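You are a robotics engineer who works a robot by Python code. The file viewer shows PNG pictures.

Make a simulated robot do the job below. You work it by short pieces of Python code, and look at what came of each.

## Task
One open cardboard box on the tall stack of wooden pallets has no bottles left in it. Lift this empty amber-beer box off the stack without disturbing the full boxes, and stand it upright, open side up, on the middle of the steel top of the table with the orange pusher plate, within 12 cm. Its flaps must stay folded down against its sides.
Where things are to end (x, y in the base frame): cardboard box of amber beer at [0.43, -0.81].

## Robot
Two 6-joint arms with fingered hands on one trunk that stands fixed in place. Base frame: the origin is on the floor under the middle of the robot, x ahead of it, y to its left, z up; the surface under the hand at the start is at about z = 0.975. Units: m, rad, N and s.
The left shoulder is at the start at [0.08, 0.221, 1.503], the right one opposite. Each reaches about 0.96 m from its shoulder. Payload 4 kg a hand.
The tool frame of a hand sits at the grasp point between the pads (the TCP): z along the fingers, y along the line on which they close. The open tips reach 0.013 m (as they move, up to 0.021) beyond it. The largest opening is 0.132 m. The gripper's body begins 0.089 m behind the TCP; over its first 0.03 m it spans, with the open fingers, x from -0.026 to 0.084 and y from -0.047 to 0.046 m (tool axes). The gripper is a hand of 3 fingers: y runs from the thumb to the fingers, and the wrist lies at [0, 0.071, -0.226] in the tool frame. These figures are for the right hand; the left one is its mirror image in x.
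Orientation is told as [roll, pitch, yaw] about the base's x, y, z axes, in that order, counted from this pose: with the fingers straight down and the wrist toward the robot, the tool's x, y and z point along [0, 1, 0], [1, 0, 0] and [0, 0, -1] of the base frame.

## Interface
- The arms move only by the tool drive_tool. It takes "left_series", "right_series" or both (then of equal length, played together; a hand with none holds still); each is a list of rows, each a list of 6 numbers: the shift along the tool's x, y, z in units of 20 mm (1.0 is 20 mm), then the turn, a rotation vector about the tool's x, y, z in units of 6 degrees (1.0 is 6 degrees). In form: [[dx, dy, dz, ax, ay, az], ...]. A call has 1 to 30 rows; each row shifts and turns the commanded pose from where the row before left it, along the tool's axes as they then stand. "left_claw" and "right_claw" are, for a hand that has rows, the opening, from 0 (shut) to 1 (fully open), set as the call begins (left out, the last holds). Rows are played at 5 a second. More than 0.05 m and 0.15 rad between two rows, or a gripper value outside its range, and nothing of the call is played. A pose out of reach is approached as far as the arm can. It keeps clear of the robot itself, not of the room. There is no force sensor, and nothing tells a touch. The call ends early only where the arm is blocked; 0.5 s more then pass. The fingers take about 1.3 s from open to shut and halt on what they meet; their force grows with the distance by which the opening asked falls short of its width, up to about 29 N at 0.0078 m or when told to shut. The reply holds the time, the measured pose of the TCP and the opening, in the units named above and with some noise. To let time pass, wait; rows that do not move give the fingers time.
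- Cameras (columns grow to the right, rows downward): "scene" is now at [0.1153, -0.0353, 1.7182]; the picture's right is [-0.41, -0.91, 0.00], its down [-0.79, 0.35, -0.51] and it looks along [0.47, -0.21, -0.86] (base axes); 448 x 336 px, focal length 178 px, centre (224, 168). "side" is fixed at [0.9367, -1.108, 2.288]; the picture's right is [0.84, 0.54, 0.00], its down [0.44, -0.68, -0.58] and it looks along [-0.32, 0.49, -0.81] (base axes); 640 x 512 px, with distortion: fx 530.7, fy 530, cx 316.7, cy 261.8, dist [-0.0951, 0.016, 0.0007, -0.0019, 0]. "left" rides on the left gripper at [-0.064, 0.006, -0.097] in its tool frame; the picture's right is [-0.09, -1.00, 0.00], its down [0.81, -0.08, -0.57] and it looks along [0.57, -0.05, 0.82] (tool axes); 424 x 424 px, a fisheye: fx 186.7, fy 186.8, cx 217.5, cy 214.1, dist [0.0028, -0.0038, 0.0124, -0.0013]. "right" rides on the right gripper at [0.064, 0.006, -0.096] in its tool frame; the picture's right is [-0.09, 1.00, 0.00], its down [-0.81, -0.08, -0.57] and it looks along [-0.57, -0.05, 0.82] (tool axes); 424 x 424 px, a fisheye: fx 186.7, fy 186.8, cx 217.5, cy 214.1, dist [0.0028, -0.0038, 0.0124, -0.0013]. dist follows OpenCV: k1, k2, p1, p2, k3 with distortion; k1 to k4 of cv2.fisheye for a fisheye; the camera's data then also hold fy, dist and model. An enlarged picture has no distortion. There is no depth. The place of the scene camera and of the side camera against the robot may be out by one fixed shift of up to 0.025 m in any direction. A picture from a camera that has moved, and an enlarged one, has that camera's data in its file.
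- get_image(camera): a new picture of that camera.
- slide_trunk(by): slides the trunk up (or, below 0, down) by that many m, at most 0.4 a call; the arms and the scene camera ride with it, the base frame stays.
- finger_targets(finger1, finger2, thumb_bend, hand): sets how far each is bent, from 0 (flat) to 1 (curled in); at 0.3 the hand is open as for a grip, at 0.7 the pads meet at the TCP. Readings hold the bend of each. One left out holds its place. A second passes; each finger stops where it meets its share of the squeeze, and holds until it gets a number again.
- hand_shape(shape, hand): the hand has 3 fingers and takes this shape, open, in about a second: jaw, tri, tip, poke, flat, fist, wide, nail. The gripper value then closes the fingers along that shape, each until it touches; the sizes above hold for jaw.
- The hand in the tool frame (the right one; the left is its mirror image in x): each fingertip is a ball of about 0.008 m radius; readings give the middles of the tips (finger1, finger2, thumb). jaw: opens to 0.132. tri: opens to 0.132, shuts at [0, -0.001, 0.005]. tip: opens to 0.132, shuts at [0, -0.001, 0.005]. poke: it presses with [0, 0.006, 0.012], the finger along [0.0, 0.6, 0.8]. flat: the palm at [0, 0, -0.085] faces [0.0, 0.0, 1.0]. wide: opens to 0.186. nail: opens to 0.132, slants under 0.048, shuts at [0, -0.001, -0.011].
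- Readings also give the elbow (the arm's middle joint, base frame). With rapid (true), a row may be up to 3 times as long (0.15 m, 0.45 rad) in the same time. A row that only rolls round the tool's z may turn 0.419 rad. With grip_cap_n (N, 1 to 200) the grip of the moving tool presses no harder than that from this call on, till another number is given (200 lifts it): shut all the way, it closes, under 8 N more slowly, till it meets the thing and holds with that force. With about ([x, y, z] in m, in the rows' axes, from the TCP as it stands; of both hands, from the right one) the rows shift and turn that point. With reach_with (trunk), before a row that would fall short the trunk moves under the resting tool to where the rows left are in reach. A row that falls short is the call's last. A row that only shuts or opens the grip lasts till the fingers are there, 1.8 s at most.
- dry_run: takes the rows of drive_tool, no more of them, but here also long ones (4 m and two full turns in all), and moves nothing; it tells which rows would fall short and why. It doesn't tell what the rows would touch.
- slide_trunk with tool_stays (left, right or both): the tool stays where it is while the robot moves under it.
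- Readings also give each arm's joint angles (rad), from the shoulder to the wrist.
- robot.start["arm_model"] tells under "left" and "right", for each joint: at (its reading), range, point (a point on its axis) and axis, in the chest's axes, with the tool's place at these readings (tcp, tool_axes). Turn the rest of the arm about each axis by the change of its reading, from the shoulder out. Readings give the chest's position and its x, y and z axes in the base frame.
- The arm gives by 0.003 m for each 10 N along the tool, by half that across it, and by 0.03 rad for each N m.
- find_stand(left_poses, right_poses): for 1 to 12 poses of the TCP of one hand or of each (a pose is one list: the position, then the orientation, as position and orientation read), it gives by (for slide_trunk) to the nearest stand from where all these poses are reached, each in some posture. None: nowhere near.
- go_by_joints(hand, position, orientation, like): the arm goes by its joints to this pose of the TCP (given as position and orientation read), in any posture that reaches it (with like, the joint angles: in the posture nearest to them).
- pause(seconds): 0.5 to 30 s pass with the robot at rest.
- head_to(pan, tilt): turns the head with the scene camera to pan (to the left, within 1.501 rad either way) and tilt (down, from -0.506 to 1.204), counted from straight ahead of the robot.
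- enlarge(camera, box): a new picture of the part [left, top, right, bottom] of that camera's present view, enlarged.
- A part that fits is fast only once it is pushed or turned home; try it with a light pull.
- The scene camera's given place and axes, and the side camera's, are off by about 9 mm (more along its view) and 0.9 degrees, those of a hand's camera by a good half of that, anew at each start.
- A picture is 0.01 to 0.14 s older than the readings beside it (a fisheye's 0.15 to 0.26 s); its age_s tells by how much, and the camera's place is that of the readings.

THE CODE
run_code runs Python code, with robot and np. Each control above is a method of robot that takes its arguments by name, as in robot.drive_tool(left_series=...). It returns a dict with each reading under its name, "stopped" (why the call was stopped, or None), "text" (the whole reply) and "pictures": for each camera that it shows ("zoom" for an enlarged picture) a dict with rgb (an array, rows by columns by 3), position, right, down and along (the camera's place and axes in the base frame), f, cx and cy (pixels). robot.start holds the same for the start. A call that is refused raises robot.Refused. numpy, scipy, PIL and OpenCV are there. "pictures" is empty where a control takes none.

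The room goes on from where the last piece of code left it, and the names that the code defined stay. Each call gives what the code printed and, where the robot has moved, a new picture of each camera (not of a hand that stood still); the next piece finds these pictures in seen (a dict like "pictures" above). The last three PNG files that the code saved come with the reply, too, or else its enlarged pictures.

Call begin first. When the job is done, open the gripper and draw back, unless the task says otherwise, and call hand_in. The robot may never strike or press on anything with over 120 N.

Request:
begin()

```text
The code runs in /workdir/runs/start0.
time_s: 0.0
left_position: [0.5287, 0.6817, 1.0818]
left_orientation: [0.0, 0.002, 0.0]
left_grip_width: 0.1317
left_shape: jaw
left_bend: [0.3, 0.3, 0.3]
left_fingertips: [[-0.0118, 0.0735, 0.0046], [0.0121, 0.074, 0.0045], [-0.0001, -0.0749, 0.0039]]
left_joint angles: [0.73, 1.117, 0.0, 0.382, -0.49, -2.005, -0.822]
left_elbow: [0.3451, 0.4589, 1.3712]
right_position: [0.5288, -0.6828, 1.0835]
right_orientation: [0.002, 0.002, 0.0]
right_grip_width: 0.1318
right_shape: jaw
right_bend: [0.3, 0.3, 0.3]
right_fingertips: [[0.0121, 0.0739, 0.0051], [-0.012, 0.0749, 0.0056], [-0.0001, -0.0752, 0.0042]]
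right_joint angles: [0.73, 1.108, 0.0, 0.403, -0.494, -2.018, -0.829]
right_elbow: [0.3414, -0.4563, 1.3687]
trunk travel left (down, up): [-0.756, 0.084]
chest position: [0.0057, -0.0003, 1.5047]
chest axes: [[1.0, 0.0, -0.0034], [0.0, 1.0, 0.0], [0.0034, 0.0, 1.0]]
head pan, tilt: [-0.417, 1.031]
at 0 s; pictures: scene, right, left, side
```

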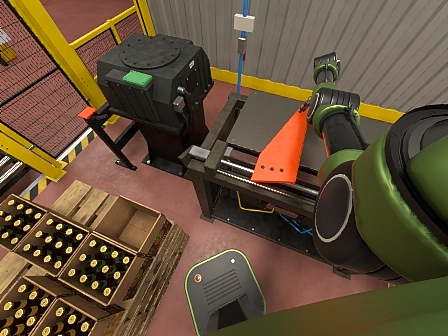

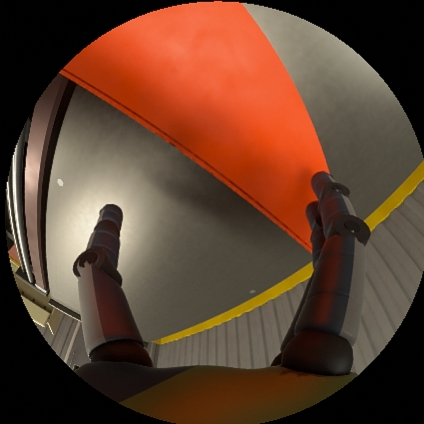

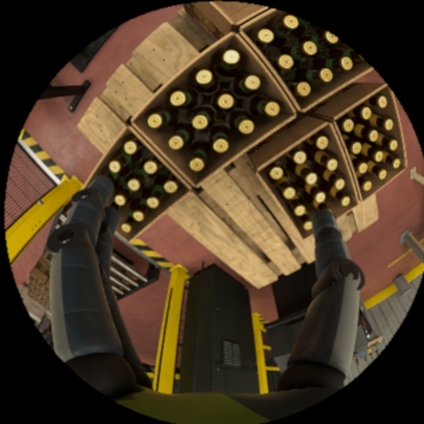

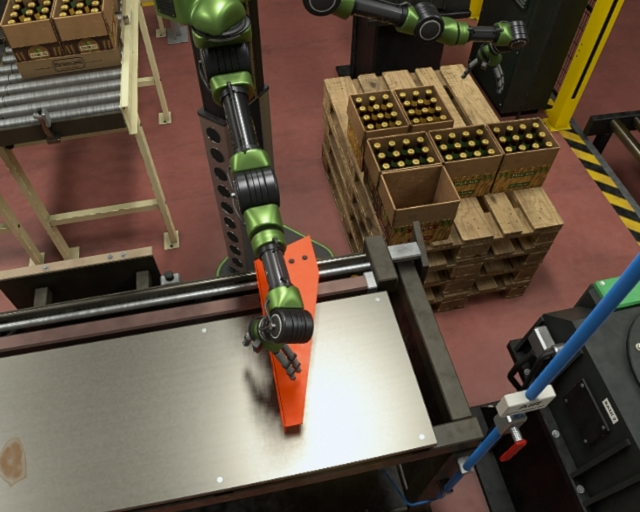

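```python
import json, cv2
from PIL import Image
print(robot.start.keys())
print(json.dumps(robot.start['arm_model'], default=str))
for k,v in robot.start['pictures'].items():
    print(k, {a:(b if a!='rgb' else b.shape) for a,b in v.items()})
r=robot.enlarge(camera='side', box=[320,60,580,320])
print(r['text'])
r2=robot.enlarge(camera='scene', box=[0,160,200,336])
```

```text
dict_keys(['stopped', 'text', 'time_s', 'left_position', 'left_orientation', 'left_grip_width', 'left_shape', 'left_bend', 'left_fingertips', 'left_joint angles', 'left_elbow', 'right_position', 'right_orientation', 'right_grip_width', 'right_shape', 'right_bend', 'right_fingertips', 'right_joint angles', 'right_elbow', 'trunk travel left (down, up)', 'chest position', 'chest axes', 'head pan, tilt', 'pictures', 'arm_model'])
{"left": {"at": [0.72955, 1.11649, 0.0, 0.38153, -0.49026, -2.00573, -0.8224], "range": [[-1.8675, 1.8675], [-1.15192, 2.16421], [0.0, 0.0], [0.03491, 2.56563], [-2.86234, 2.86234], [-2.00713, 2.00713], [-3.00197, 3.00197]], "point": [[0.0746, 0.2208, 0.104], [0.0749, 0.2208, 0.0004], [0.1505, 0.2882, -0.0487], [0.339, 0.4566, -0.1292], [0.4184, 0.5275, -0.1747], [0.5914, 0.6821, -0.191], [0.5467, 0.6821, -0.2449]], "axis": [[-0.0034, 0.0, 1.0], [0.6666, -0.7454, 0.0022], [0.0, 0.0, 0.0], [0.6666, -0.7454, 0.0022], [-0.7437, -0.6648, 0.0702], [0.5641, -0.6804, -0.4678], [0.6387, 0.0005, 0.7695]], "slides": [false, false, false, false, false, false, false], "tcp": [0.5219, 0.682, -0.417], "tool_axes": [[-0.0003, 1.0, -0.0004], [1.0, 0.0003, 0.0053], [0.0053, -0.0004, -1.0]]}, "right": {"at": [0.72955, 1.10828, 0.0, 0.40282, -0.49323, -2.0169, -0.82938], "range": [[-1.8675, 1.8675], [-1.15192, 2.16421], [0.0, 0.0], [0.03491, 2.56563], [-2.86234, 2.86234], [-2.00713, 2.00713], [-3.00197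, 3.00197]], "point": [[0.0746, -0.2208, 0.104], [0.0749, -0.2208, 0.0004], [0.1502, -0.2879, -0.0495], [0.3382, -0.4558, -0.1321], [0.4181, -0.5271, -0.1762], [0.5912, -0.6819, -0.1895], [0.5465, -0.6818, -0.2434]], "axis": [[0.0034, 0.0, -1.0], [-0.6666, -0.7454, -0.0022], [0.0, 0.0, 0.0], [-0.6666, -0.7454, -0.0022], [0.7443, -0.6654, -0.0572], [-0.5676, -0.6754, 0.4708], [-0.6386, 0.0003, -0.7695]], "slides": [false, false, false, false, false, false, false], "tcp": [0.5217, -0.6818, -0.4155], "tool_axes": [[0.0001, 1.0, 0.0003], [1.0, -0.0001, 0.0054], [0.0054, 0.0003, -1.0]]}}
scene {'position': array([ 0.1153, -0.0353,  1.7182]), 'right': array([-0.4051, -0.9143,  0.0014]), 'down': array([-0.7866,  0.3478, -0.5102]), 'along': array([ 0.466 , -0.2078, -0.8601]), 'f': 177.5, 'cx': 224.0, 'cy': 168.0, 'age_s': 0.039, 'rgb': (336, 448, 3)}
right {'position': array([ 0.5357, -0.6179,  1.1797]), 'right': array([ 9.957e-01, -9.260e-02, -8.000e-04]), 'down': array([-0.0753, -0.8154,  0.574 ]), 'along': array([-0.0539, -0.5715, -0.8189]), 'f': 186.7, 'cx': 217.5, 'cy': 214.1, 'fy': 186.8, 'dist': array([ 0.0028, -0.0038,  0.0124, -0.0013]), 'model': 'fisheye', 'age_s': 0.226, 'rgb': (424, 424, 3)}
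left {'position': array([0.535 , 0.619 , 1.1781]), 'right': array([-0.9957, -0.0932,  0.0017]), 'down': array([-0.0753,  0.8148,  0.5747]), 'along': array([-0.0549,  0.5721, -0.8183]), 'f': 186.7, 'cx': 217.5, 'cy': 214.1, 'fy': 186.8, 'dist': array([ 0.0028, -0.0038,  0.0124, -0.0013]), 'model': 'fisheye', 'age_s': 0.229, 'rgb': (424, 424, 3)}
side {'position': array([ 0.9367, -1.108 ,  2.288 ]), 'right': array([0.8413, 0.5405, 0.    ]), 'down': array([ 0.4393, -0.6837, -0.5827]), 'along': array([-0.315 ,  0.4902, -0.8127]), 'f': 530.7, 'cx': 316.7, 'cy': 261.8, 'fy': 530.0, 'dist': array([-0.0951,  0.016 ,  0.0007, -0.0019,  0.    ]), 'model': 'radial', 'age_s': 0.067, 'rgb': (512, 640, 3)}
1.89 times; it has an f, cx and cy of its own
at 0 s; pictures: 002_zoom.png, 003_zoom.png
```

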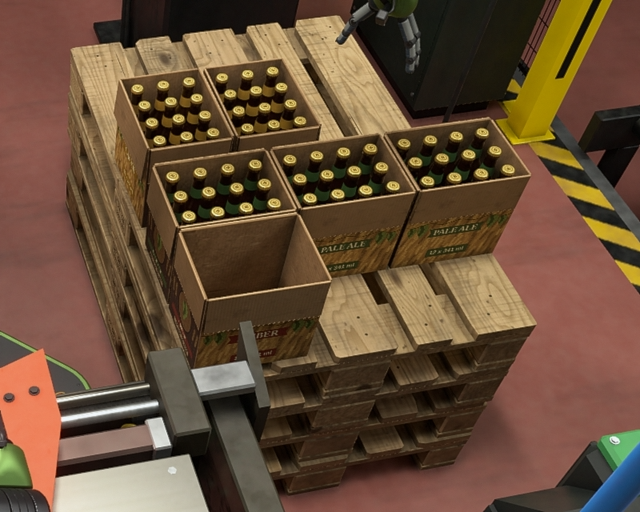

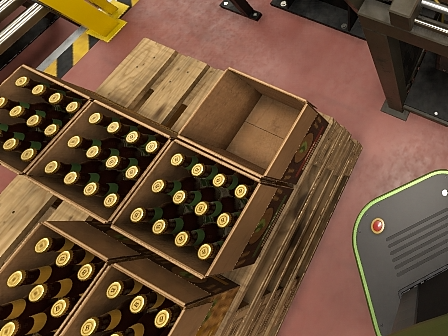

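```python
from scipy.spatial.transform import Rotation as Rot
def ray(cam,u,v):
    f=cam['f']; fy=cam.get('fy',f); m=cam.get('model',None)
    K=np.array([[f,0,cam['cx']],[0,fy,cam['cy']],[0,0,1.]])
    p=np.array([[[u,v]]],float)
    if m=='fisheye':
        xd=(u-cam['cx'])/f; yd=(v-cam['cy'])/fy; td=np.hypot(xd,yd); th=td; k=cam['dist']
        for _ in range(30):
            th-= (th*(1+k[0]*th**2+k[1]*th**4+k[2]*th**6+k[3]*th**8)-td)/(1+3*k[0]*th**2+5*k[1]*th**4+7*k[2]*th**6+9*k[3]*th**8)
        d=np.array([np.sin(th)*xd/max(td,1e-9),np.sin(th)*yd/max(td,1e-9),np.cos(th)])
    elif m=='radial':
        x,y=cv2.undistortPoints(p,K,np.array(cam['dist']))[0,0]; d=np.array([x,y,1.])
    else:
        d=np.array([(u-cam['cx'])/f,(v-cam['cy'])/fy,1.])
    D=d[0]*np.array(cam['right'])+d[1]*np.array(cam['down'])+d[2]*np.array(cam['along'])
    return np.array(cam['position']),D/np.linalg.norm(D)
def proj(cam,P):
    P=np.atleast_2d(P)-np.array(cam['position'])
    X=np.stack([P@np.array(cam['right']),P@np.array(cam['down']),P@np.array(cam['along'])],1)
    f=cam['f']; fy=cam.get('fy',f); m=cam.get('model',None)
    if m=='fisheye':
        r=np.hypot(X[:,0],X[:,1]); th=np.arctan2(r,X[:,2]); k=cam['dist']
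        td=th*(1+k[0]*th**2+k[1]*th**4+k[2]*th**6+k[3]*th**8)
        x=td*X[:,0]/r; y=td*X[:,1]/r
    else:
        x=X[:,0]/X[:,2]; y=X[:,1]/X[:,2]
        if m=='radial':
            k1,k2,p1,p2,k3=cam['dist']; r2=x*x+y*y; s=1+k1*r2+k2*r2**2+k3*r2**3
            x,y=x*s+2*p1*x*y+p2*(r2+2*x*x), y*s+p1*(r2+2*y*y)+2*p2*x*y
    return np.stack([x*f+cam['cx'],y*fy+cam['cy']],1)
def onz(cam,u,v,z):
    o,d=ray(cam,u,v); return o+d*(z-o[2])/d[2]
def tri(*obs):
    A=np.zeros((3,3)); b=np.zeros(3); rs=[]
    for cam,u,v in obs:
        o,d=ray(cam,u,v); M=np.eye(3)-np.outer(d,d); A+=M; b+=M@o; rs.append((o,M))
    P=np.linalg.solve(A,b)
    return P,[float(np.linalg.norm(M@(P-o))) for o,M in rs]
np.set_printoptions(precision=4,suppress=True)
def save(cam,name,scale=1):
    im=Image.fromarray(cam['rgb'])
    if scale!=1: im=im.resize((int(im.width*scale),int(im.height*scale)),Image.LANCZOS)
    im.save(name)
zs=robot.enlarge(camera='side', box=[365,140,475,250])['pictures']['zoom']
zc=robot.enlarge(camera='scene', box=[80,185,180,265])['pictures']['zoom']
save(zs,'a.png',1.5); save(zc,'b.png',2)
print({k:v for k,v in zs.items() if k!='rgb'}, zs['rgb'].shape, zc['rgb'].shape)
```

```text
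{'position': array([ 0.9367, -1.108 ,  2.288 ]), 'right': array([0.8413, 0.5405, 0.    ]), 'down': array([ 0.4393, -0.6837, -0.5827]), 'along': array([-0.315 ,  0.4902, -0.8127]), 'f': 2424.2, 'cx': -158.1, 'cy': 566.0, 'age_s': 0.067} (512, 640, 3) (336, 448, 3)
at 0 s; pictures: a.png, b.png
```

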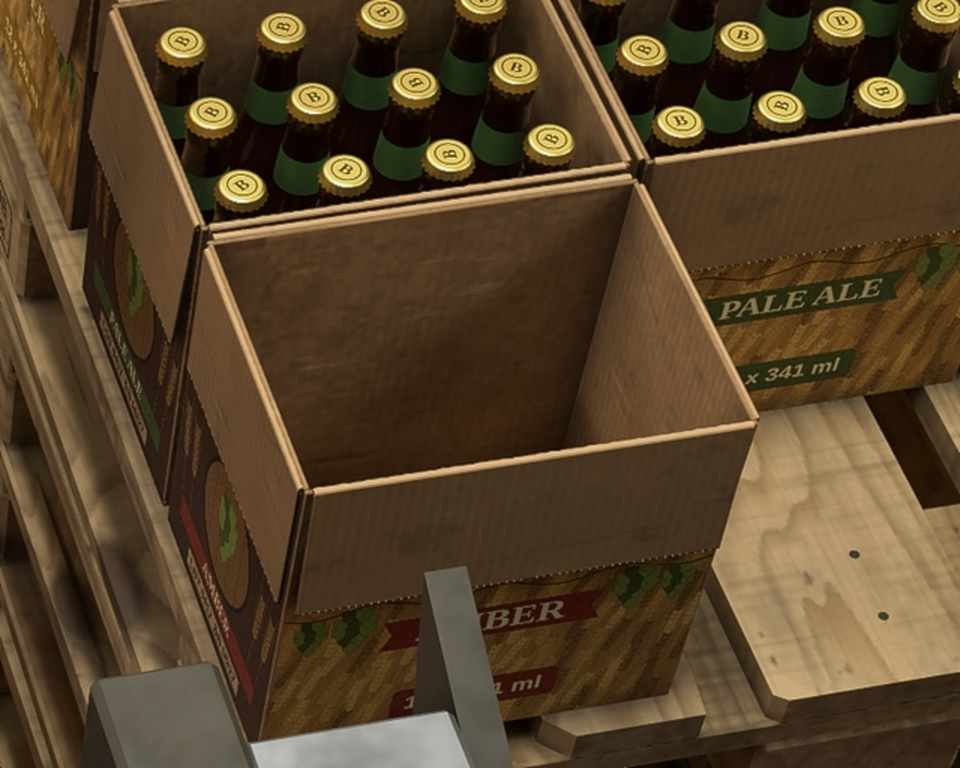

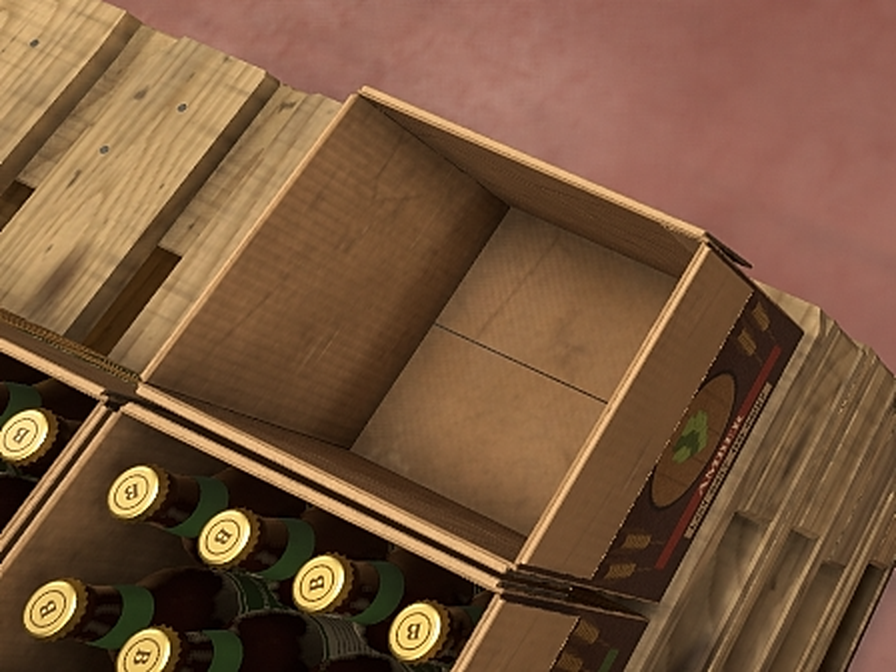

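```python
S={'A':(757,421),'B':(305,490),'C':(208,243),'D':(636,178)}
C={'A':(362,90),'B':(706,236),'C':(512,572),'D':(140,385)}
cor={}
for k in S:
    P,e=tri((zs,S[k][0]/1.5,S[k][1]/1.5),(zc,C[k][0]/2,C[k][1]/2)); cor[k]=P; print(k,P,e)
for a,b in ['AB','BC','CD','DA']: print(a,b,np.linalg.norm(cor[a]-cor[b]), np.degrees(np.arctan2(*(cor[a]-cor[b])[[1,0]])))
print('bottom B',tri((zs,262/1.5,742/1.5),(zc,803/2,333/2)))
sd=robot.start['pictures']['side']; sc=robot.start['pictures']['scene']
save(sd,'a.png',2); save(sc,'b.png',3)
for z in [0.8,0.85,0.9,0.975]:
    print(z,proj(sd,[0.43,-0.81,z]),proj(sc,[0.43,-0.81,z]))
```

```text
A [0.6685 0.3269 0.8121] [0.008045076967157637, 0.008045076967157757]
B [0.4851 0.1478 0.8117] [0.00782373083955468, 0.007823730839554708]
C [0.3473 0.2935 0.8006] [0.007744478778255322, 0.007744478778255512]
D [0.5324 0.4688 0.8092] [0.009327636177756877, 0.00932763617775703]
A B 0.2563188640087304 44.31949849686716
B C 0.20092600185441029 -46.589302260644985
C D 0.2551223085717301 -136.57117845322676
D A 0.19666079451079022 133.7916822216969
bottom B (array([0.4828, 0.1506, 0.5799]), [0.003923064317774082, 0.003923064317774025])
0.8 [[224.5771 414.5318]] [[317.7399 160.1522]]
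0.85 [[222.0026 408.4339]] [[321.5751 155.5376]]
0.9 [[219.2824 401.9798]] [[325.7364 150.5306]]
0.975 [[214.9011 391.5612]] [[332.6872 142.1672]]
at 0 s; pictures: a.png, b.png
```

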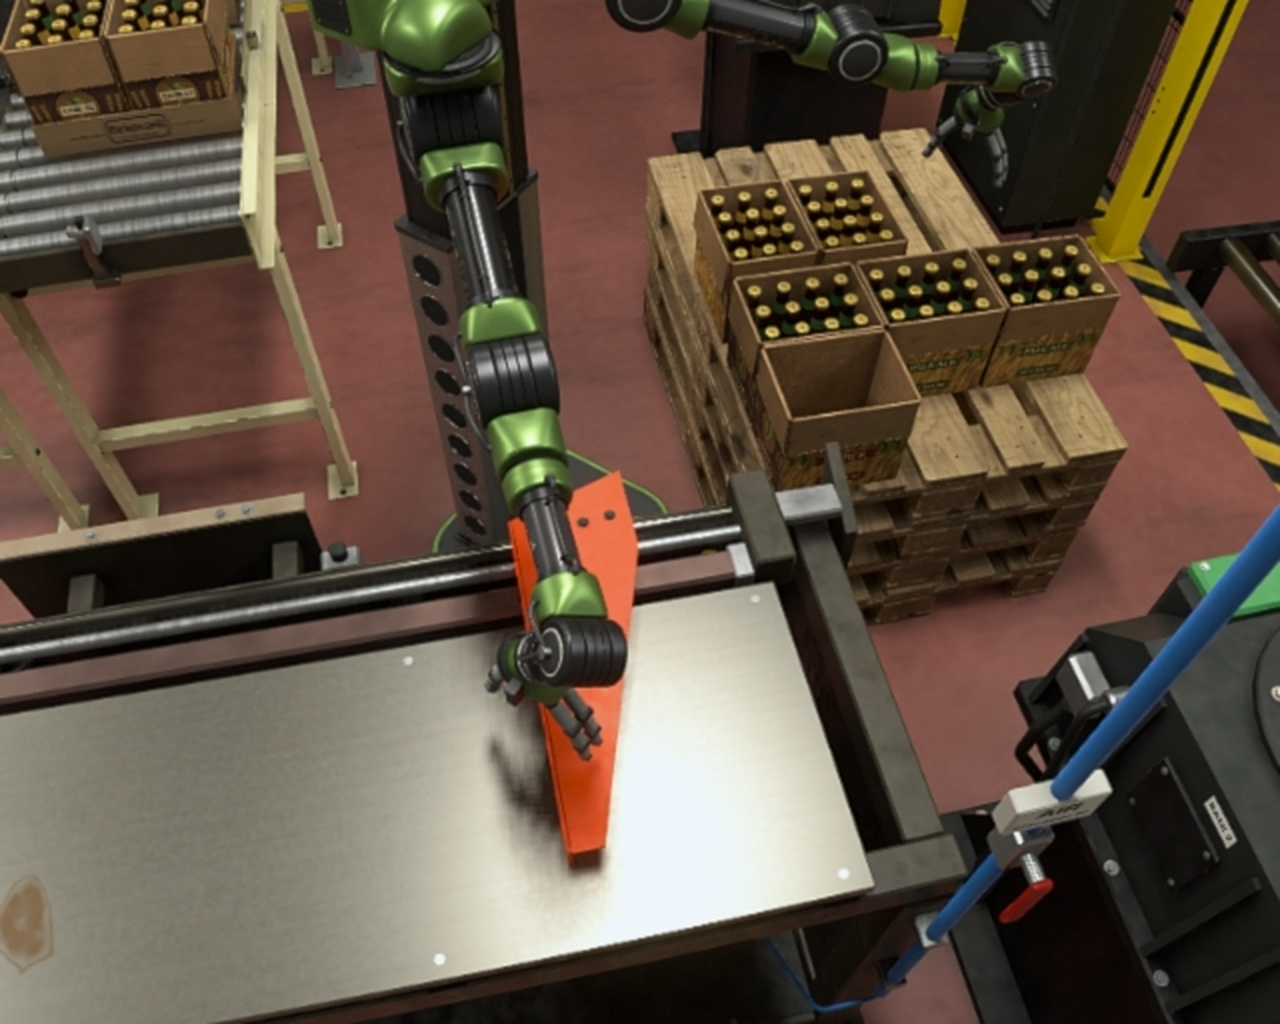

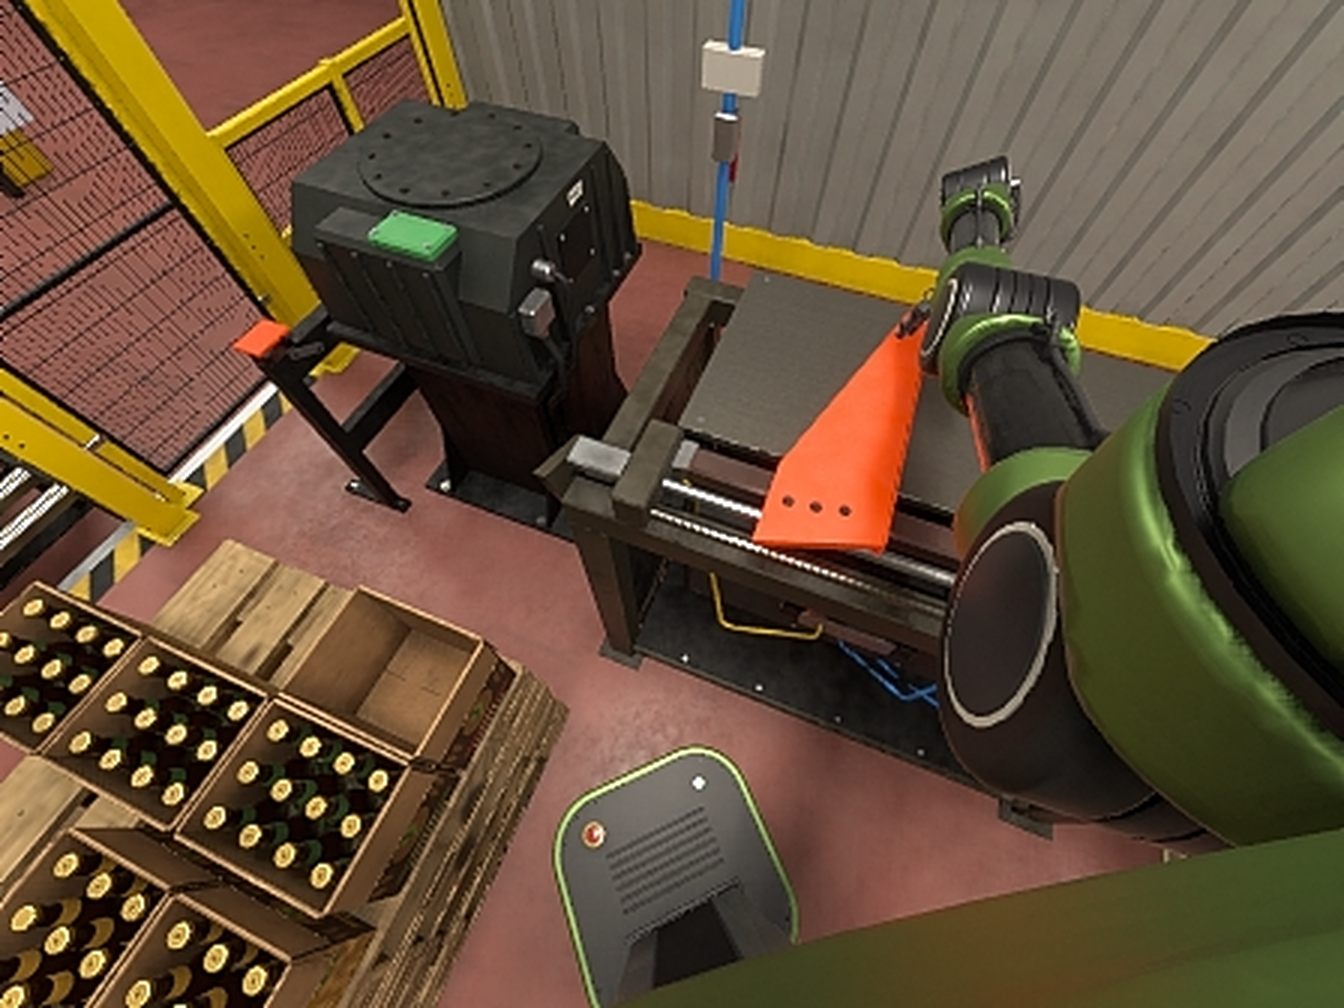

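```python
for n,a,b in [('screw1',(755,599),(699,420)),('screw2',(843,874),(766,280)),('push1',(609,515),(788,501)),('push2',(583,522),(816,507)),('pushcorner',(619,472),(754,541)),('platetop',(828,446),(534,472)),('tabcorner',(774,583),(681,427))]:
    print(n,tri((sd,a[0]/2,a[1]/2),(sc,b[0]/3,b[1]/3)))
for z in [0.88,0.9]:
  for n,a in [('screw',(408,660)),('screw',(439,959)),('c1',(774,583)),('c2',(873,890)),('e1',(0,716)),('e2',(60,1022))]:
    print(z,n,onz(sd,a[0]/2,a[1]/2,z))
for n,a in [('p',(568,854)),('p',(605,848)),('p',(512,522)),('p',(637,550))]:
    print(n,onz(sd,a[0]/2,a[1]/2,0.975))
print(proj(sd,robot.start['right_position'])*2, proj(sd,robot.start['left_position'])*2)
```

```text
screw1 (array([ 0.6526, -0.3316,  0.9773]), [0.004573650199107125, 0.0045736501991071555])
screw2 (array([ 0.9407, -0.6262,  0.9808]), [0.0036693406466101245, 0.0036693406466100213])
push1 (array([ 0.4162, -0.3601,  1.0399]), [0.0019550700900275437, 0.001955070090027647])
push2 (array([ 0.3911, -0.3919,  1.0405]), [0.0010401535274150275, 0.0010401535274150808])
pushcorner (array([ 0.3813, -0.2831,  1.0349]), [0.00037261608872239015, 0.0003726160887223943])
platetop (array([ 0.6255, -0.0376,  1.0175]), [0.013262632756363005, 0.013262632756362929])
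tabcorner (array([ 0.6586, -0.2942,  0.9732]), [0.0005566665751066373, 0.0005566665751067346])
0.88 screw [ 0.2428 -0.6537  0.88  ]
0.88 screw [ 0.553  -0.9697  0.88  ]
0.88 c1 [ 0.6393 -0.236   0.88  ]
0.88 c2 [ 0.9821 -0.5901  0.88  ]
0.88 e1 [-0.2112 -1.0646  0.88  ]
0.88 e2 [ 0.2016 -1.3022  0.88  ]
0.9 screw [ 0.2526 -0.6601  0.9   ]
0.9 screw [ 0.5584 -0.9717  0.9   ]
0.9 c1 [ 0.6435 -0.2484  0.9   ]
0.9 c2 [ 0.9814 -0.5975  0.9   ]
0.9 e1 [-0.1949 -1.0653  0.9   ]
0.9 e2 [ 0.2121 -1.2994  0.9   ]
p [ 0.6348 -0.7893  0.975 ]
p [ 0.6695 -0.7578  0.975 ]
p [ 0.2704 -0.4135  0.975 ]
p [ 0.4586 -0.354   0.975 ]
[[542.1726 709.9209]] [[959.0981 158.4256]]
at 0 s; pictures: none, as the robot has not moved
```

```python
from scipy.optimize import least_squares
AM=robot.start['arm_model']
R0=np.array([[0,1,0],[1,0,0],[0,0,-1.]]).T
def rpy2R(o): return Rot.from_euler('xyz',o).as_matrix()@R0
def R2rpy(R): return Rot.from_matrix(R@R0.T).as_euler('xyz')
CH0=np.array(robot.start['chest position']); CA=np.array(robot.start['chest axes']).T
def fk(hand,q,chest=CH0,pts=False):
    m=AM[hand]; R=np.eye(3); t=np.zeros(3); P=[]
    for i in range(7):
        p=np.array(m['point'][i]); a=np.array(m['axis'][i]); P.append(chest+CA@(R@p+t))
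        if i==2: continue
        Ri=Rot.from_rotvec(a/np.linalg.norm(a)*(q[i]-m['at'][i])).as_matrix()
        t=R@(p-Ri@p)+t; R=R@Ri
    pos=chest+CA@(R@np.array(m['tcp'])+t); Rt=CA@R@np.array(m['tool_axes']).T
    return (pos,Rt,np.array(P)) if pts else (pos,Rt)
IDX=[0,1,3,4,5,6]
def ik(hand,pos,R,q0,by=0):
    rg=np.array(AM[hand]['range'])[IDX]; ch=CH0+[0,0,by]
    def full(x): q=np.zeros(7); q[IDX]=x; return q
    def f(x):
        p,Rt=fk(hand,full(x),ch); return np.r_[p-pos,0.3*Rot.from_matrix(Rt@R.T).as_rotvec()]
    x0=np.clip(np.array(q0)[IDX],rg[:,0]+1e-3,rg[:,1]-1e-3)
    s=least_squares(f,x0,bounds=(rg[:,0],rg[:,1]),max_nfev=60)
    return full(s.x),np.linalg.norm(s.fun)
def graspR(yawdeg,tiltdeg,leandeg=0):
    # yaw of tool y; tilt about tool y; lean about the wall's horizontal line
    R=rpy2R([0,0,np.radians(yawdeg)])
    return R@Rot.from_euler('x',leandeg,degrees=True).as_matrix()@Rot.from_euler('y',tiltdeg,degrees=True).as_matrix()
qR=robot.start['right_joint angles']
print(fk('right',qR))
pick=np.array([0.577,0.237,0.77])
nAB=np.array([0.70,-0.715,0]); nP=np.array([-0.715,-0.70,0])
place=np.array([0.43,-0.81,1.165])+0.1*nP
for yaw,sg in [(-45.6,1),(134.4,-1)]:
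  for tilt in [0,15,30,45]:
    R=graspR(yaw,sg*tilt); Rp=graspR(yaw-90,sg*tilt)
    print('yaw',yaw,'tilt',tilt,'z',R[:,2])
    for by in [-0.1,-0.2,-0.3]:
        q,e=ik('right',pick,R,[-0.7,1.1,0,0.5,sg*-0.7,-1.4,sg*-1.5],by); print('  pick',by,q,round(e,4))
    for dz in [0,0.12]:
        q,e=ik('right',place+[0,0,dz],Rp,[1,1.1,0,0.5,sg*-0.7,-1.4,sg*-1.5],0.08); print('  place',dz,q,round(e,4))
```

```text
(array([ 0.5254, -0.6822,  1.0874]), array([[ 0.0013,  1.    ,  0.0007],
       [ 1.    , -0.0013,  0.0002],
       [ 0.0002,  0.0007, -1.    ]]))
yaw -45.6 tilt 0 z [ 0.  0. -1.]
  pick -0.1 [-0.6481  0.9129  0.      0.2113  0.73   -1.2075  1.1398] 0.0611
  pick -0.2 [-0.6432  1.039   0.      0.2112  0.7034 -1.3691  1.2478] 0.0219
  pick -0.3 [-0.6411  1.2568  0.      0.0349  0.6973 -1.4501  1.2928] 0.0044
  place 0 [ 1.2593  1.2111  0.      0.2112  0.6173 -1.67    1.0883] 0.0378
  place 0.12 [ 1.2603  1.3707  0.      0.2112  0.6399 -1.8315  1.1949] 0.021
yaw -45.6 tilt 15 z [ 0.1849  0.1811 -0.9659]
  pick -0.1 [-0.6338  0.8726  0.      0.2112  0.8381 -1.0775  0.9214] 0.0252
  pick -0.2 [-0.6289  0.7651  0.      0.7033  0.7418 -1.3921  1.2201] 0.0
  pick -0.3 [-0.6289  0.7407  0.      1.0402  0.7286 -1.6247  1.4296] 0.0
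  place 0 [ 1.298   1.1862  0.      0.2113  0.7194 -1.5765  0.9096] 0.0001
  place 0.12 [ 1.2988  1.4381  0.      0.0349  0.7221 -1.6663  0.9699] 0.0167
yaw -45.6 tilt 30 z [ 0.3572  0.3498 -0.866 ]
  pick -0.1 [-0.615   0.7495  0.      0.3441  0.9839 -0.9888  0.687 ] 0.0
  pick -0.2 [-0.615   0.5482  0.      1.0192  0.8099 -1.2889  1.0935] 0.0
  pick -0.3 [-0.615   0.5576  0.      1.2952  0.7725 -1.4903  1.2995] 0.0
  place 0 [ 1.3387  0.8243  0.      0.8638  0.8493 -1.6525  0.9233] 0.0
  place 0.12 [ 1.3387  0.8942  0.      1.0844  0.889  -1.8408  1.1483] 0.0
yaw -45.6 tilt 45 z [ 0.5052  0.4947 -0.7071]
  pick -0.1 [-0.6008  0.545   0.      0.6053  1.1537 -0.9192  0.4517] 0.0
  pick -0.2 [-0.6008  0.4046  0.      1.1441  0.9389 -1.1219  0.8564] 0.0
  pick -0.3 [-0.5504  1.105   0.      0.0349  1.1303 -1.1367  0.4683] 0.1142
  place 0 [ 1.3785  0.6666  0.      1.0466  0.9882 -1.55    0.7545] 0.0
  place 0.12 [ 1.3785  0.7373  0.      1.2749  1.0036 -1.7135  1.0057] 0.0
yaw 134.4 tilt 0 z [ 0.  0. -1.]
  pick -0.1 [-0.8434  0.9105  0.      0.2112  2.396   1.1766  1.9617] 0.0582
  pick -0.2 [-0.8484  1.0371  0.      0.2112  2.4271  1.3377  1.8502] 0.0188
  pick -0.3 [-0.8505  1.2556  0.      0.0349  2.4352  1.4191  1.8036] 0.0077
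  place 0 [1.0765 1.2704 0.     0.0561 2.4189 1.2046 1.5168] 0.0
  place 0.12 [1.0759 1.4491 0.     0.0349 2.4543 1.358  1.396 ] 0.0175
yaw 134.4 tilt 15 z [ 0.1849  0.1811 -0.9659]
  pick -0.1 [-0.8529  0.87    0.      0.2112  2.2921  1.0399  2.1791] 0.0219
  pick -0.2 [-0.8604  1.0872  0.      0.0349  2.3212  1.1367  2.1193] 0.0195
  pick -0.3 [-0.8636  1.2321  0.      0.0349  2.373   1.2994  1.9826] 0.0513
  place 0 [1.0978 1.2615 0.     0.0349 2.4253 1.0391 1.6526] 0.0424
  place 0.12 [1.098  1.4424 0.     0.0349 2.4939 1.2193 1.5034] 0.062
yaw 134.4 tilt 30 z [ 0.3572  0.3498 -0.866 ]
  pick -0.1 [-0.865   0.6891  0.      0.4615  2.183   0.9689  2.3551] 0.0
  pick -0.2 [-0.865   0.5296  0.      1.0496  2.35    1.2471  1.9881] 0.0
  pick -0.3 [-0.8869  1.188   0.      0.0349  2.2508  1.1788  2.2312] 0.0905
  place 0 [1.1215 1.2242 0.     0.0349 2.3968 0.8442 1.8163] 0.0818
  place 0.12 [1.1221 1.4218 0.     0.0349 2.5196 1.0515 1.6186] 0.1051
yaw 134.4 tilt 45 z [ 0.5052  0.4947 -0.7071]
  pick -0.1 [-0.8731  0.5138  0.      0.6593  1.9977  0.8649  2.6264] 0.0
  pick -0.2 [-0.8731  0.3866  0.      1.1713  2.229   1.0667  2.2256] 0.0
  pick -0.3 [-0.8731  0.3928  0.      1.4535  2.3251  1.2548  1.9866] 0.0
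  place 0 [1.1515 1.1508 0.     0.0349 2.2343 0.5755 2.1233] 0.1135
  place 0.12 [1.1516 1.3777 0.     0.0349 2.5183 0.8254 1.7628] 0.1446
at 0 s; pictures: none, as the robot has not moved
```

```python
ST=dict(robot.start)
def upd(r):
    for k,v in r.items():
        if k!='pictures': ST[k]=v
    if r.get('stopped'): print('STOPPED',r['stopped'])
    return r
def pose(h): return np.array(ST[h+'_position']),rpy2R(ST[h+'_orientation'])
def rows_for(p,R,wps,step=0.02,rstep=0.08,ease=False):
    rows=[]
    for (p1,R1) in wps:
        p1=np.array(p1,float); rv=Rot.from_matrix(R1@R.T).as_rotvec()
        n=max(1,int(np.ceil(max(np.linalg.norm(p1-p)/step,np.linalg.norm(rv)/rstep)*(1.5 if ease else 1))))
        pc,Rc=p,R
        for i in range(1,n+1):
            s=i/n
            if ease: s=s*s*(3-2*s)
            pn=p+(p1-p)*s; Rn=Rot.from_rotvec(rv*s).as_matrix()@R
            rows.append([float(x) for x in np.r_[Rc.T@(pn-pc)/0.02,np.degrees(Rot.from_matrix(Rc.T@Rn).as_rotvec())/6]])
            pc,Rc=pn,Rn
        p,R=p1,R1
    return rows
def show(h):
    print(h,'pos',ST[h+'_position'],'rpy',np.round(np.degrees(ST[h+'_orientation']),1),'w',ST[h+'_grip_width'],'q',ST[h+'_joint angles'],'t',ST['time_s'])
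def move(h,wps,step=0.02,rstep=0.08,ease=False,dry=False,**kw):
    p,R=pose(h); rows=rows_for(p,R,wps,step,rstep,ease)
    if dry:
        rows=rows_for(p,R,wps,0.05,0.15) if len(rows)>30 else rows
        print(robot.dry_run(**{h+'_series':rows})['text']); return
    for i in range(0,len(rows),30):
        r=upd(robot.drive_tool(**{h+'_series':rows[i:i+30]},**kw))
        if r.get('stopped'): print(r['text']); break
    show(h); print('  err',np.array(ST[h+'_position'])-wps[-1][0], np.degrees(Rot.from_matrix(pose(h)[1]@wps[-1][1].T).as_rotvec()))
    return r
# raise the trunk: both hands go up with it
r=upd(robot.slide_trunk(by=0.08)); print(r['text'])
p,R=pose('right')
for tgt in [([0.55,-0.55,1.28],graspR(-60,25)),([0.62,-0.35,1.28],graspR(-110,25))]:
    move('right',[(np.array(tgt[0]),tgt[1])],dry=True)
```

```text
time_s: 1.6
left_position: [0.5294, 0.6809, 1.1623]
left_orientation: [0.0, 0.002, 0.0]
left_grip_width: 0.1317
left_shape: jaw
left_bend: [0.3, 0.3, 0.3]
left_fingertips: [[-0.0118, 0.0735, 0.0046], [0.0121, 0.074, 0.0045], [-0.0001, -0.0749, 0.0039]]
left_joint angles: [0.73, 1.122, 0.0, 0.368, -0.489, -2.0, -0.819]
left_elbow: [0.342, 0.4567, 1.4564]
right_position: [0.5289, -0.682, 1.1636]
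right_orientation: [0.004, 0.004, 0.0]
right_grip_width: 0.1318
right_shape: jaw
right_bend: [0.3, 0.3, 0.3]
right_fingertips: [[0.0121, 0.0739, 0.0051], [-0.012, 0.0749, 0.0056], [-0.0001, -0.0752, 0.0042]]
right_joint angles: [0.73, 1.11, 0.0, 0.4, -0.494, -2.018, -0.829]
right_elbow: [0.3444, -0.4546, 1.4466]
trunk travel left (down, up): [-0.836, 0.004]
chest position: [0.0057, 0.0008, 1.5817]
chest axes: [[1.0, 0.0, -0.0033], [0.0, 1.0, 0.0], [0.0033, 0.0, 1.0]]
head pan, tilt: [-0.417, 1.031]
right hand would fall short: row 1, 3, 4, 5, 6, 7, 8, 9, 10, 11, 12, 13, 14, 15 (row 1: joint 5 at its end (1 is at the shoulder); short by 0.007 m and 0.035 rad; no clear posture reaches the last pose from here; with reach_with the robot looks for a place from which the rows are in reach)
right fingertips at the last pose, as now bent (base frame): [[0.596, -0.606, 1.282], [0.577, -0.617, 1.272], [0.511, -0.482, 1.277]]
right hand would fall short: row 1, 2, 3, 4, 5, 6, 7, 8, 9, 10, 11, 12, 13, 14, 15, 16, 17, 18, 19, 20, 21, 22, 23, 24, 25 (row 1: joint 5 at its end (1 is at the shoulder); short by 0.012 m and 0.052 rad; another posture of the arm reaches the last pose; with reach_with the robot looks for a place from which the rows are in reach)
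right fingertips at the last pose, as now bent (base frame): [[0.604, -0.422, 1.282], [0.584, -0.415, 1.271], [0.645, -0.278, 1.277]]
at 2 s; pictures: scene, right, left, side
```

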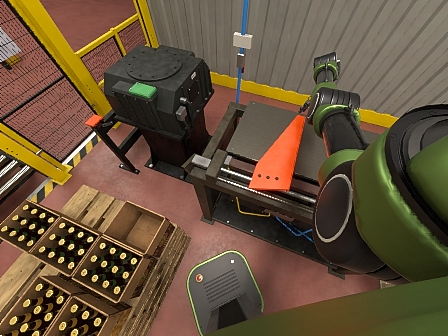

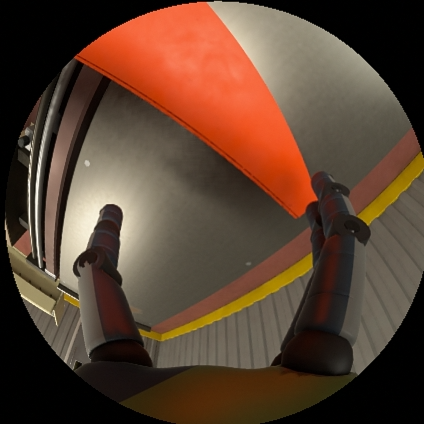

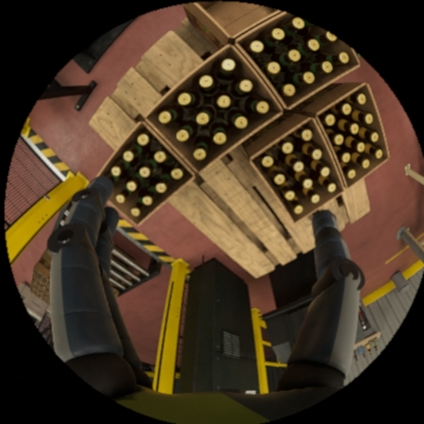

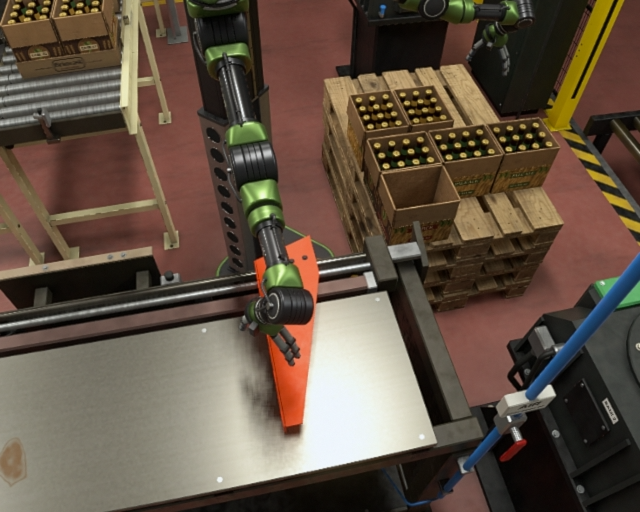

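```python
def chest(): return np.array(ST['chest position'])
def jpath(h,qs,n=12):
    q0=np.array(ST[h+'_joint angles']); wps=[]
    pm,Rm=pose(h); pf,Rf=fk(h,q0,chest()); dp=pm-pf
    for q1 in qs:
        q1=np.array(q1,float)
        for i in range(1,n+1):
            p,R=fk(h,q0+(q1-q0)*i/n,chest()); wps.append((p+dp,R))
        q0=q1
    return wps
qa=[0.6,0.85,0,0.9,0.85,-1.65,0.95]
w=jpath('right',[qa],20)
for p,R in w[::2]+[w[-1]]: print(p,R[:,2],R[:,1])
print(len(rows_for(*pose('right'),w,0.04,0.12)))
print(robot.dry_run(right_series=rows_for(*pose('right'),w,0.05,0.15)[:30])['text'])
```

```text
[ 0.5459 -0.6795  1.159 ] [ 0.0644 -0.0244 -0.9976] [ 0.9961 -0.0595  0.0658]
[ 0.5788 -0.6733  1.1529] [ 0.1824 -0.0725 -0.9806] [ 0.9642 -0.1821  0.1928]
[ 0.6095 -0.6654  1.1506] [ 0.2826 -0.1165 -0.9522] [ 0.9    -0.3112  0.3052]
[ 0.6374 -0.6557  1.1513] [ 0.363  -0.1546 -0.9189] [ 0.8056 -0.4435  0.3929]
[ 0.6622 -0.6439  1.1541] [ 0.4238 -0.1845 -0.8868] [ 0.6857 -0.5744  0.4472]
[ 0.6838 -0.6298  1.1586] [ 0.4666 -0.2032 -0.8608] [ 0.5472 -0.6983  0.4614]
[ 0.7023 -0.6131  1.1642] [ 0.4948 -0.2071 -0.844 ] [ 0.3987 -0.8089  0.4322]
[ 0.7179 -0.5935  1.1707] [ 0.512  -0.1927 -0.8371] [ 0.2491 -0.8993  0.3594]
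[ 0.7308 -0.5708  1.1784] [ 0.5221 -0.157  -0.8383] [ 0.107  -0.9631  0.247 ]
[ 0.7413 -0.5448  1.1876] [ 0.5279 -0.0976 -0.8437] [-0.0204 -0.9946  0.1022]
[ 0.7456 -0.5306  1.1929] [ 0.5298 -0.0586 -0.8461] [-0.0769 -0.9968  0.0209]
20
every row is in reach
right fingertips at the last pose, as now bent (base frame): [[0.75, -0.604, 1.199], [0.73, -0.603, 1.186], [0.751, -0.455, 1.189]]
at 2 s; pictures: scene, side
```

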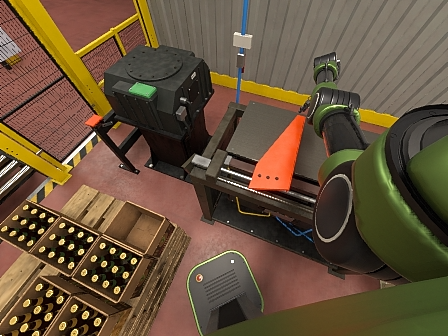

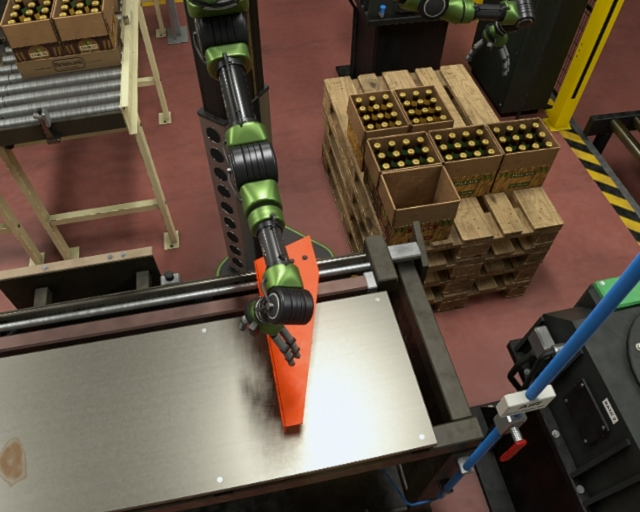

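```python
r=move('right',w,0.04,0.12)
r=upd(robot.drive_tool(right_series=[[0]*6],right_claw=0.06)); print(r['text'])
ps=proj(sd,ST['right_position'])[0]
z1=robot.enlarge(camera='side',box=[int(ps[0]-70),int(ps[1]-70),int(ps[0]+50),int(ps[1]+30)])
g=robot.get_image(camera='scene')['pictures']['scene']; ps=proj(g,ST['right_position'])[0]
z1=robot.enlarge(camera='scene',box=[int(ps[0]-40),int(ps[1]-50),int(ps[0]+50),int(ps[1]+20)])
```

```text
right pos [0.7434, -0.5279, 1.1938] rpy [ 32.4  -1.3 -94.5] w 0.1318 q [0.599, 0.833, 0.0, 0.935, 0.853, -1.656, 0.962] t 7.2
  err [-0.0022  0.0027  0.0009] [-0.1396 -0.2278 -0.1195]
time_s: 10.0
left_position: [0.5291, 0.683, 1.1625]
left_orientation: [-0.002, 0.004, 0.0]
left_grip_width: 0.1317
left_shape: jaw
left_bend: [0.3, 0.3, 0.3]
left_fingertips: [[-0.0118, 0.0735, 0.0046], [0.0121, 0.074, 0.0045], [-0.0001, -0.0749, 0.0039]]
left_joint angles: [0.73, 1.119, 0.0, 0.38, -0.49, -2.007, -0.824]
left_elbow: [0.3444, 0.4575, 1.4515]
right_position: [0.7433, -0.5279, 1.1939]
right_orientation: [0.566, -0.023, -1.65]
right_grip_width: 0.0083
right_shape: jaw
right_bend: [0.68, 0.68, 0.67]
right_fingertips: [[0.0117, 0.0115, 0.0051], [-0.0113, 0.0127, 0.0055], [-0.0002, -0.0129, 0.0041]]
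right_joint angles: [0.599, 0.833, 0.0, 0.935, 0.853, -1.656, 0.962]
right_elbow: [0.3327, -0.3912, 1.357]
right joints allow a turn about the tool's z of: [1.92, -4.189]
trunk travel left (down, up): [-0.836, 0.004]
chest position: [0.0056, 0.0012, 1.5833]
chest axes: [[1.0, 0.0, -0.0034], [0.0, 1.0, -0.0003], [0.0034, 0.0003, 1.0]]
head pan, tilt: [-0.417, 1.031]
at 10 s; pictures: scene, right, side, 014_zoom.png, 016_zoom.png
```

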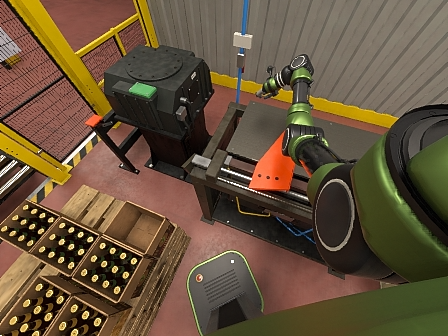

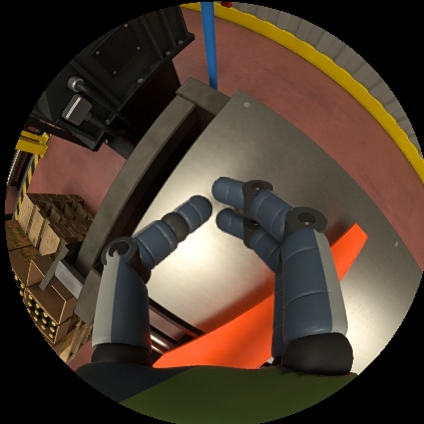

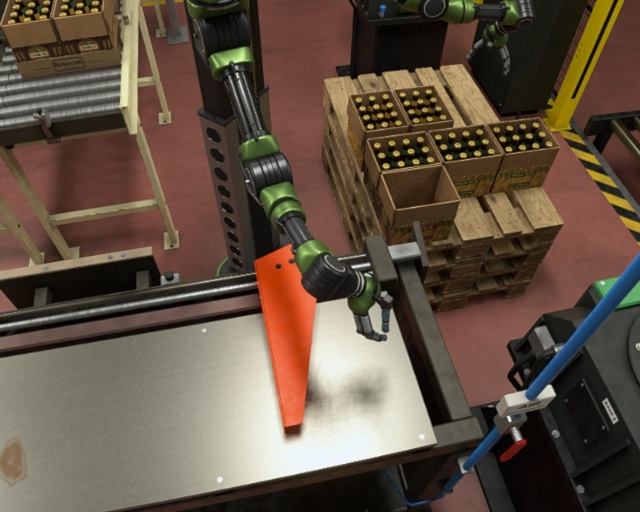

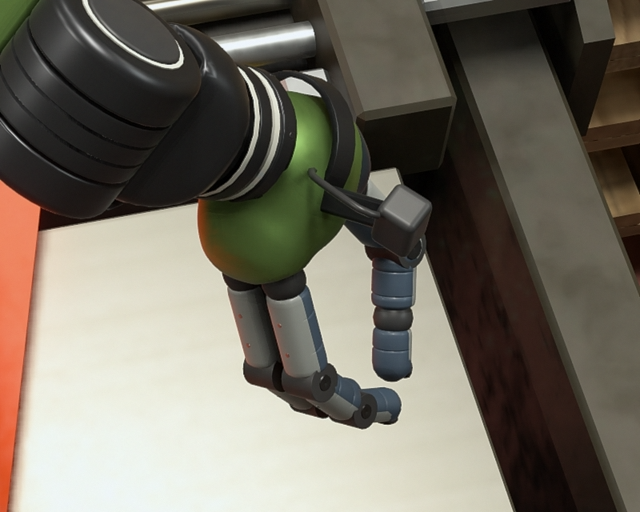

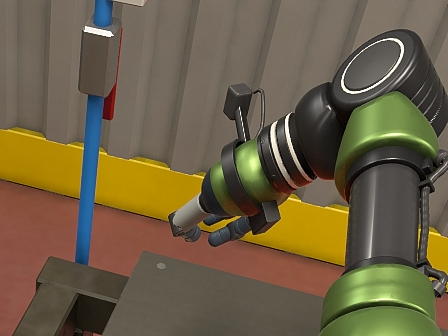

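```python
hc=robot.get_image(camera='right')['pictures']['right']
save(hc,'a.png',2.5)
p,R=pose('right')
def ontoolx(cam,u,v,x):
    o,d=ray(cam,u,v); o=R.T@(o-p); d=R.T@d; return o+d*(x-o[0])/d[0]
for n,(u,v),x in [('f tip',(226,189),0.012),('f dip',(258,190),0.018),('f pip',(306,218),0.02),('f base',(318,352),0.012),('f in1',(250,215),0.012),('f in2',(283,243),0.012),('f in3',(281,290),0.012),('f in4',(283,335),0.012),
                  ('t tip',(199,209),0),('t j',(118,252),0.008),('t base',(120,352),0),('t in1',(150,268),0),('t in2',(147,300),0),('t in3',(150,345),0)]:
    print(n,ontoolx(hc,u,v,x))
```

```text
f tip [0.012  0.0066 0.0038]
f dip [ 0.018   0.0234 -0.0113]
f pip [ 0.02    0.0383 -0.0408]
f base [ 0.012   0.0285 -0.0893]
f in1 [ 0.012   0.0172 -0.0247]
f in2 [ 0.012   0.0279 -0.0455]
f in3 [ 0.012   0.022  -0.0668]
f in4 [ 0.012   0.0197 -0.0821]
t tip [ 0.     -0.0116  0.0023]
t j [ 0.008  -0.0475 -0.0418]
t base [ 0.     -0.0349 -0.0863]
t in1 [ 0.     -0.0317 -0.0449]
t in2 [ 0.     -0.0288 -0.0623]
t in3 [ 0.     -0.0234 -0.0815]
at 10 s; pictures: a.png
```

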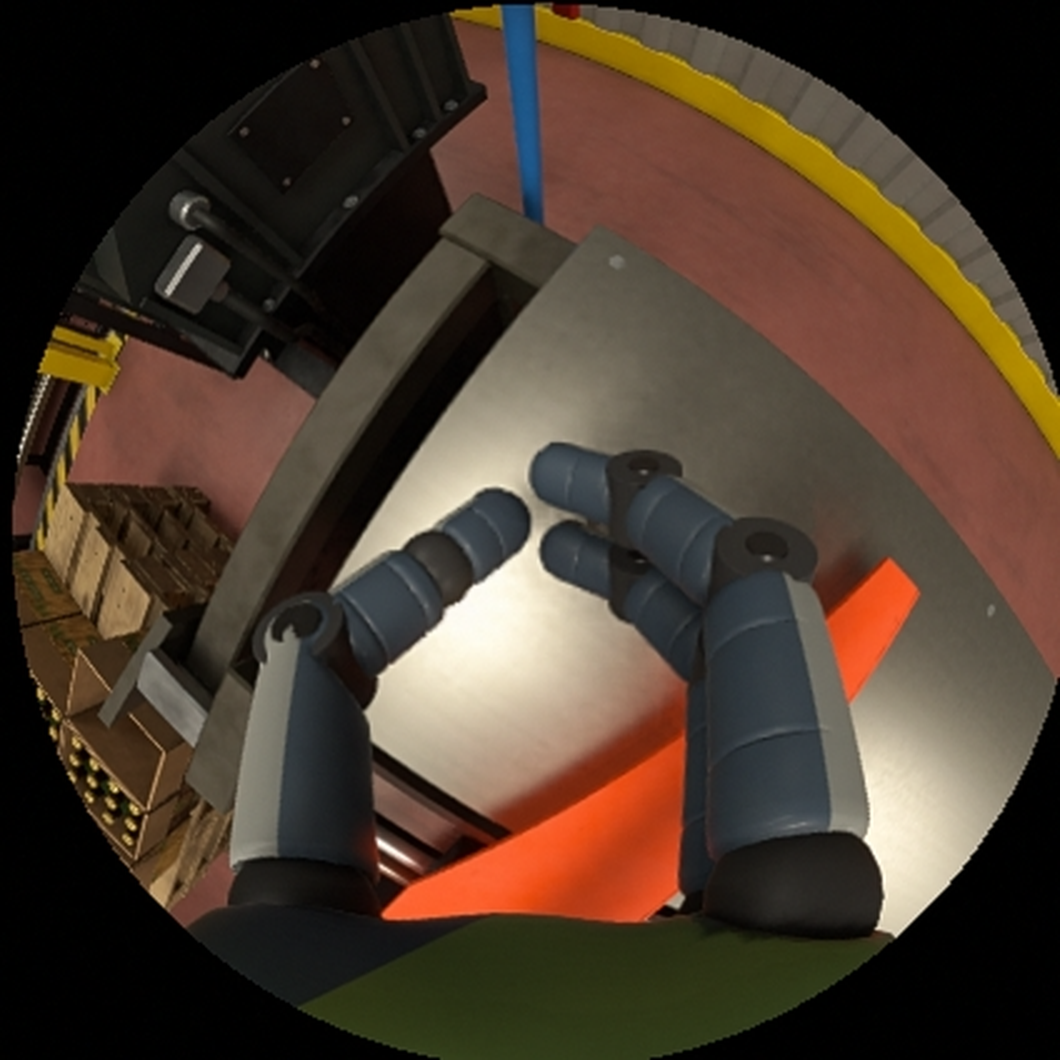

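```python
def G(yaw,lean=15):
    # fingers inside the box, tool y along yaw, tool z leaning into the box
    R=rpy2R([0,0,np.radians(yaw)])
    return R@Rot.from_euler('x',-lean,degrees=True).as_matrix()
print(G(0))
def ikb(pos,R,q0,shz):
    return ik('right',np.array(pos,float),R,q0,shz-CH0[2])
SH=np.array([0.08,-0.221])
def pol(az,r,z): return np.array([SH[0]+r*np.cos(np.radians(az)),SH[1]+r*np.sin(np.radians(az)),z])
q=[-0.9,0.6,0,0.8,0,-1.8,0]
for name,pos,yaw,shz in [('pick',[0.416,0.22,0.742],44.4,1.36),('pick',[0.416,0.22,0.742],44.4,1.39),('lift',[0.416,0.22,0.95],44.4,1.583),('lift',[0.416,0.22,1.02],44.4,1.583),
   ('a',pol(52,0.62,1.08),35,1.583),('a',pol(52,0.66,1.14),15,1.583),('a',pol(52,0.67,1.2),-5,1.583),('a',pol(50,0.67,1.26),-30,1.583),('b',pol(0,0.67,1.26),-85,1.583),('b',[0.5,-0.742,1.26],-136,1.583),('place',[0.5,-0.742,1.137],-136,1.583),('up',[0.5,-0.742,1.28],-136,1.583)]:
    q,e=ikb(pos,G(yaw),q,shz); print(name,np.round(pos,3),yaw,q,round(e,4))
r=upd(robot.head_to(pan=0.9,tilt=0.8))
```

```text
[[ 0.      0.9659  0.2588]
 [ 1.      0.      0.    ]
 [ 0.      0.2588 -0.9659]]
pick [0.416 0.22  0.742] 44.4 [-0.9183  0.5558  0.      0.8808  0.0633 -1.8683  0.1486] 0.0
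pick [0.416 0.22  0.742] 44.4 [-0.9183  0.5992  0.      0.7147  0.0614 -1.7458  0.1408] 0.0
lift [0.416 0.22  0.95 ] 44.4 [-0.9183  0.5741  0.      0.8045  0.0623 -1.8103  0.1448] 0.0
lift [0.416 0.22  1.02 ] 44.4 [-0.9191  0.5369  0.      1.0512  0.0673 -2.0071  0.1611] 0.0107
a [0.462 0.268 1.08 ] 35 [-0.9045  0.7806  0.      0.811   0.1357 -2.0071  0.3267] 0.0058
a [0.486 0.299 1.14 ] 15 [-0.8995  0.9329  0.      0.7074  0.2784 -1.9841  0.7057] 0.0
a [0.492 0.307 1.2  ] -5 [-0.8961  0.9793  0.      0.7913  0.3959 -1.9925  1.1066] 0.0
a [0.511 0.292 1.26 ] -30 [-0.8589  1.0067  0.      0.9137  0.4666 -1.9656  1.5549] 0.0
b [ 0.75  -0.221  1.26 ] -85 [ 0.0146  1.0021  0.      0.9229  0.4665 -1.9333  1.6351] 0.0
b [ 0.5   -0.742  1.26 ] -136 [ 0.9078  0.9998  0.      0.9276  0.467  -1.9367  1.6335] 0.0
place [ 0.5   -0.742  1.137] -136 [ 0.9078  0.9457  0.      0.6738  0.4357 -1.6591  1.4962] 0.0
up [ 0.5   -0.742  1.28 ] -136 [ 0.9078  1.0208  0.      0.9455  0.4741 -1.9713  1.6525] 0.0
at 12 s; pictures: scene, side
```

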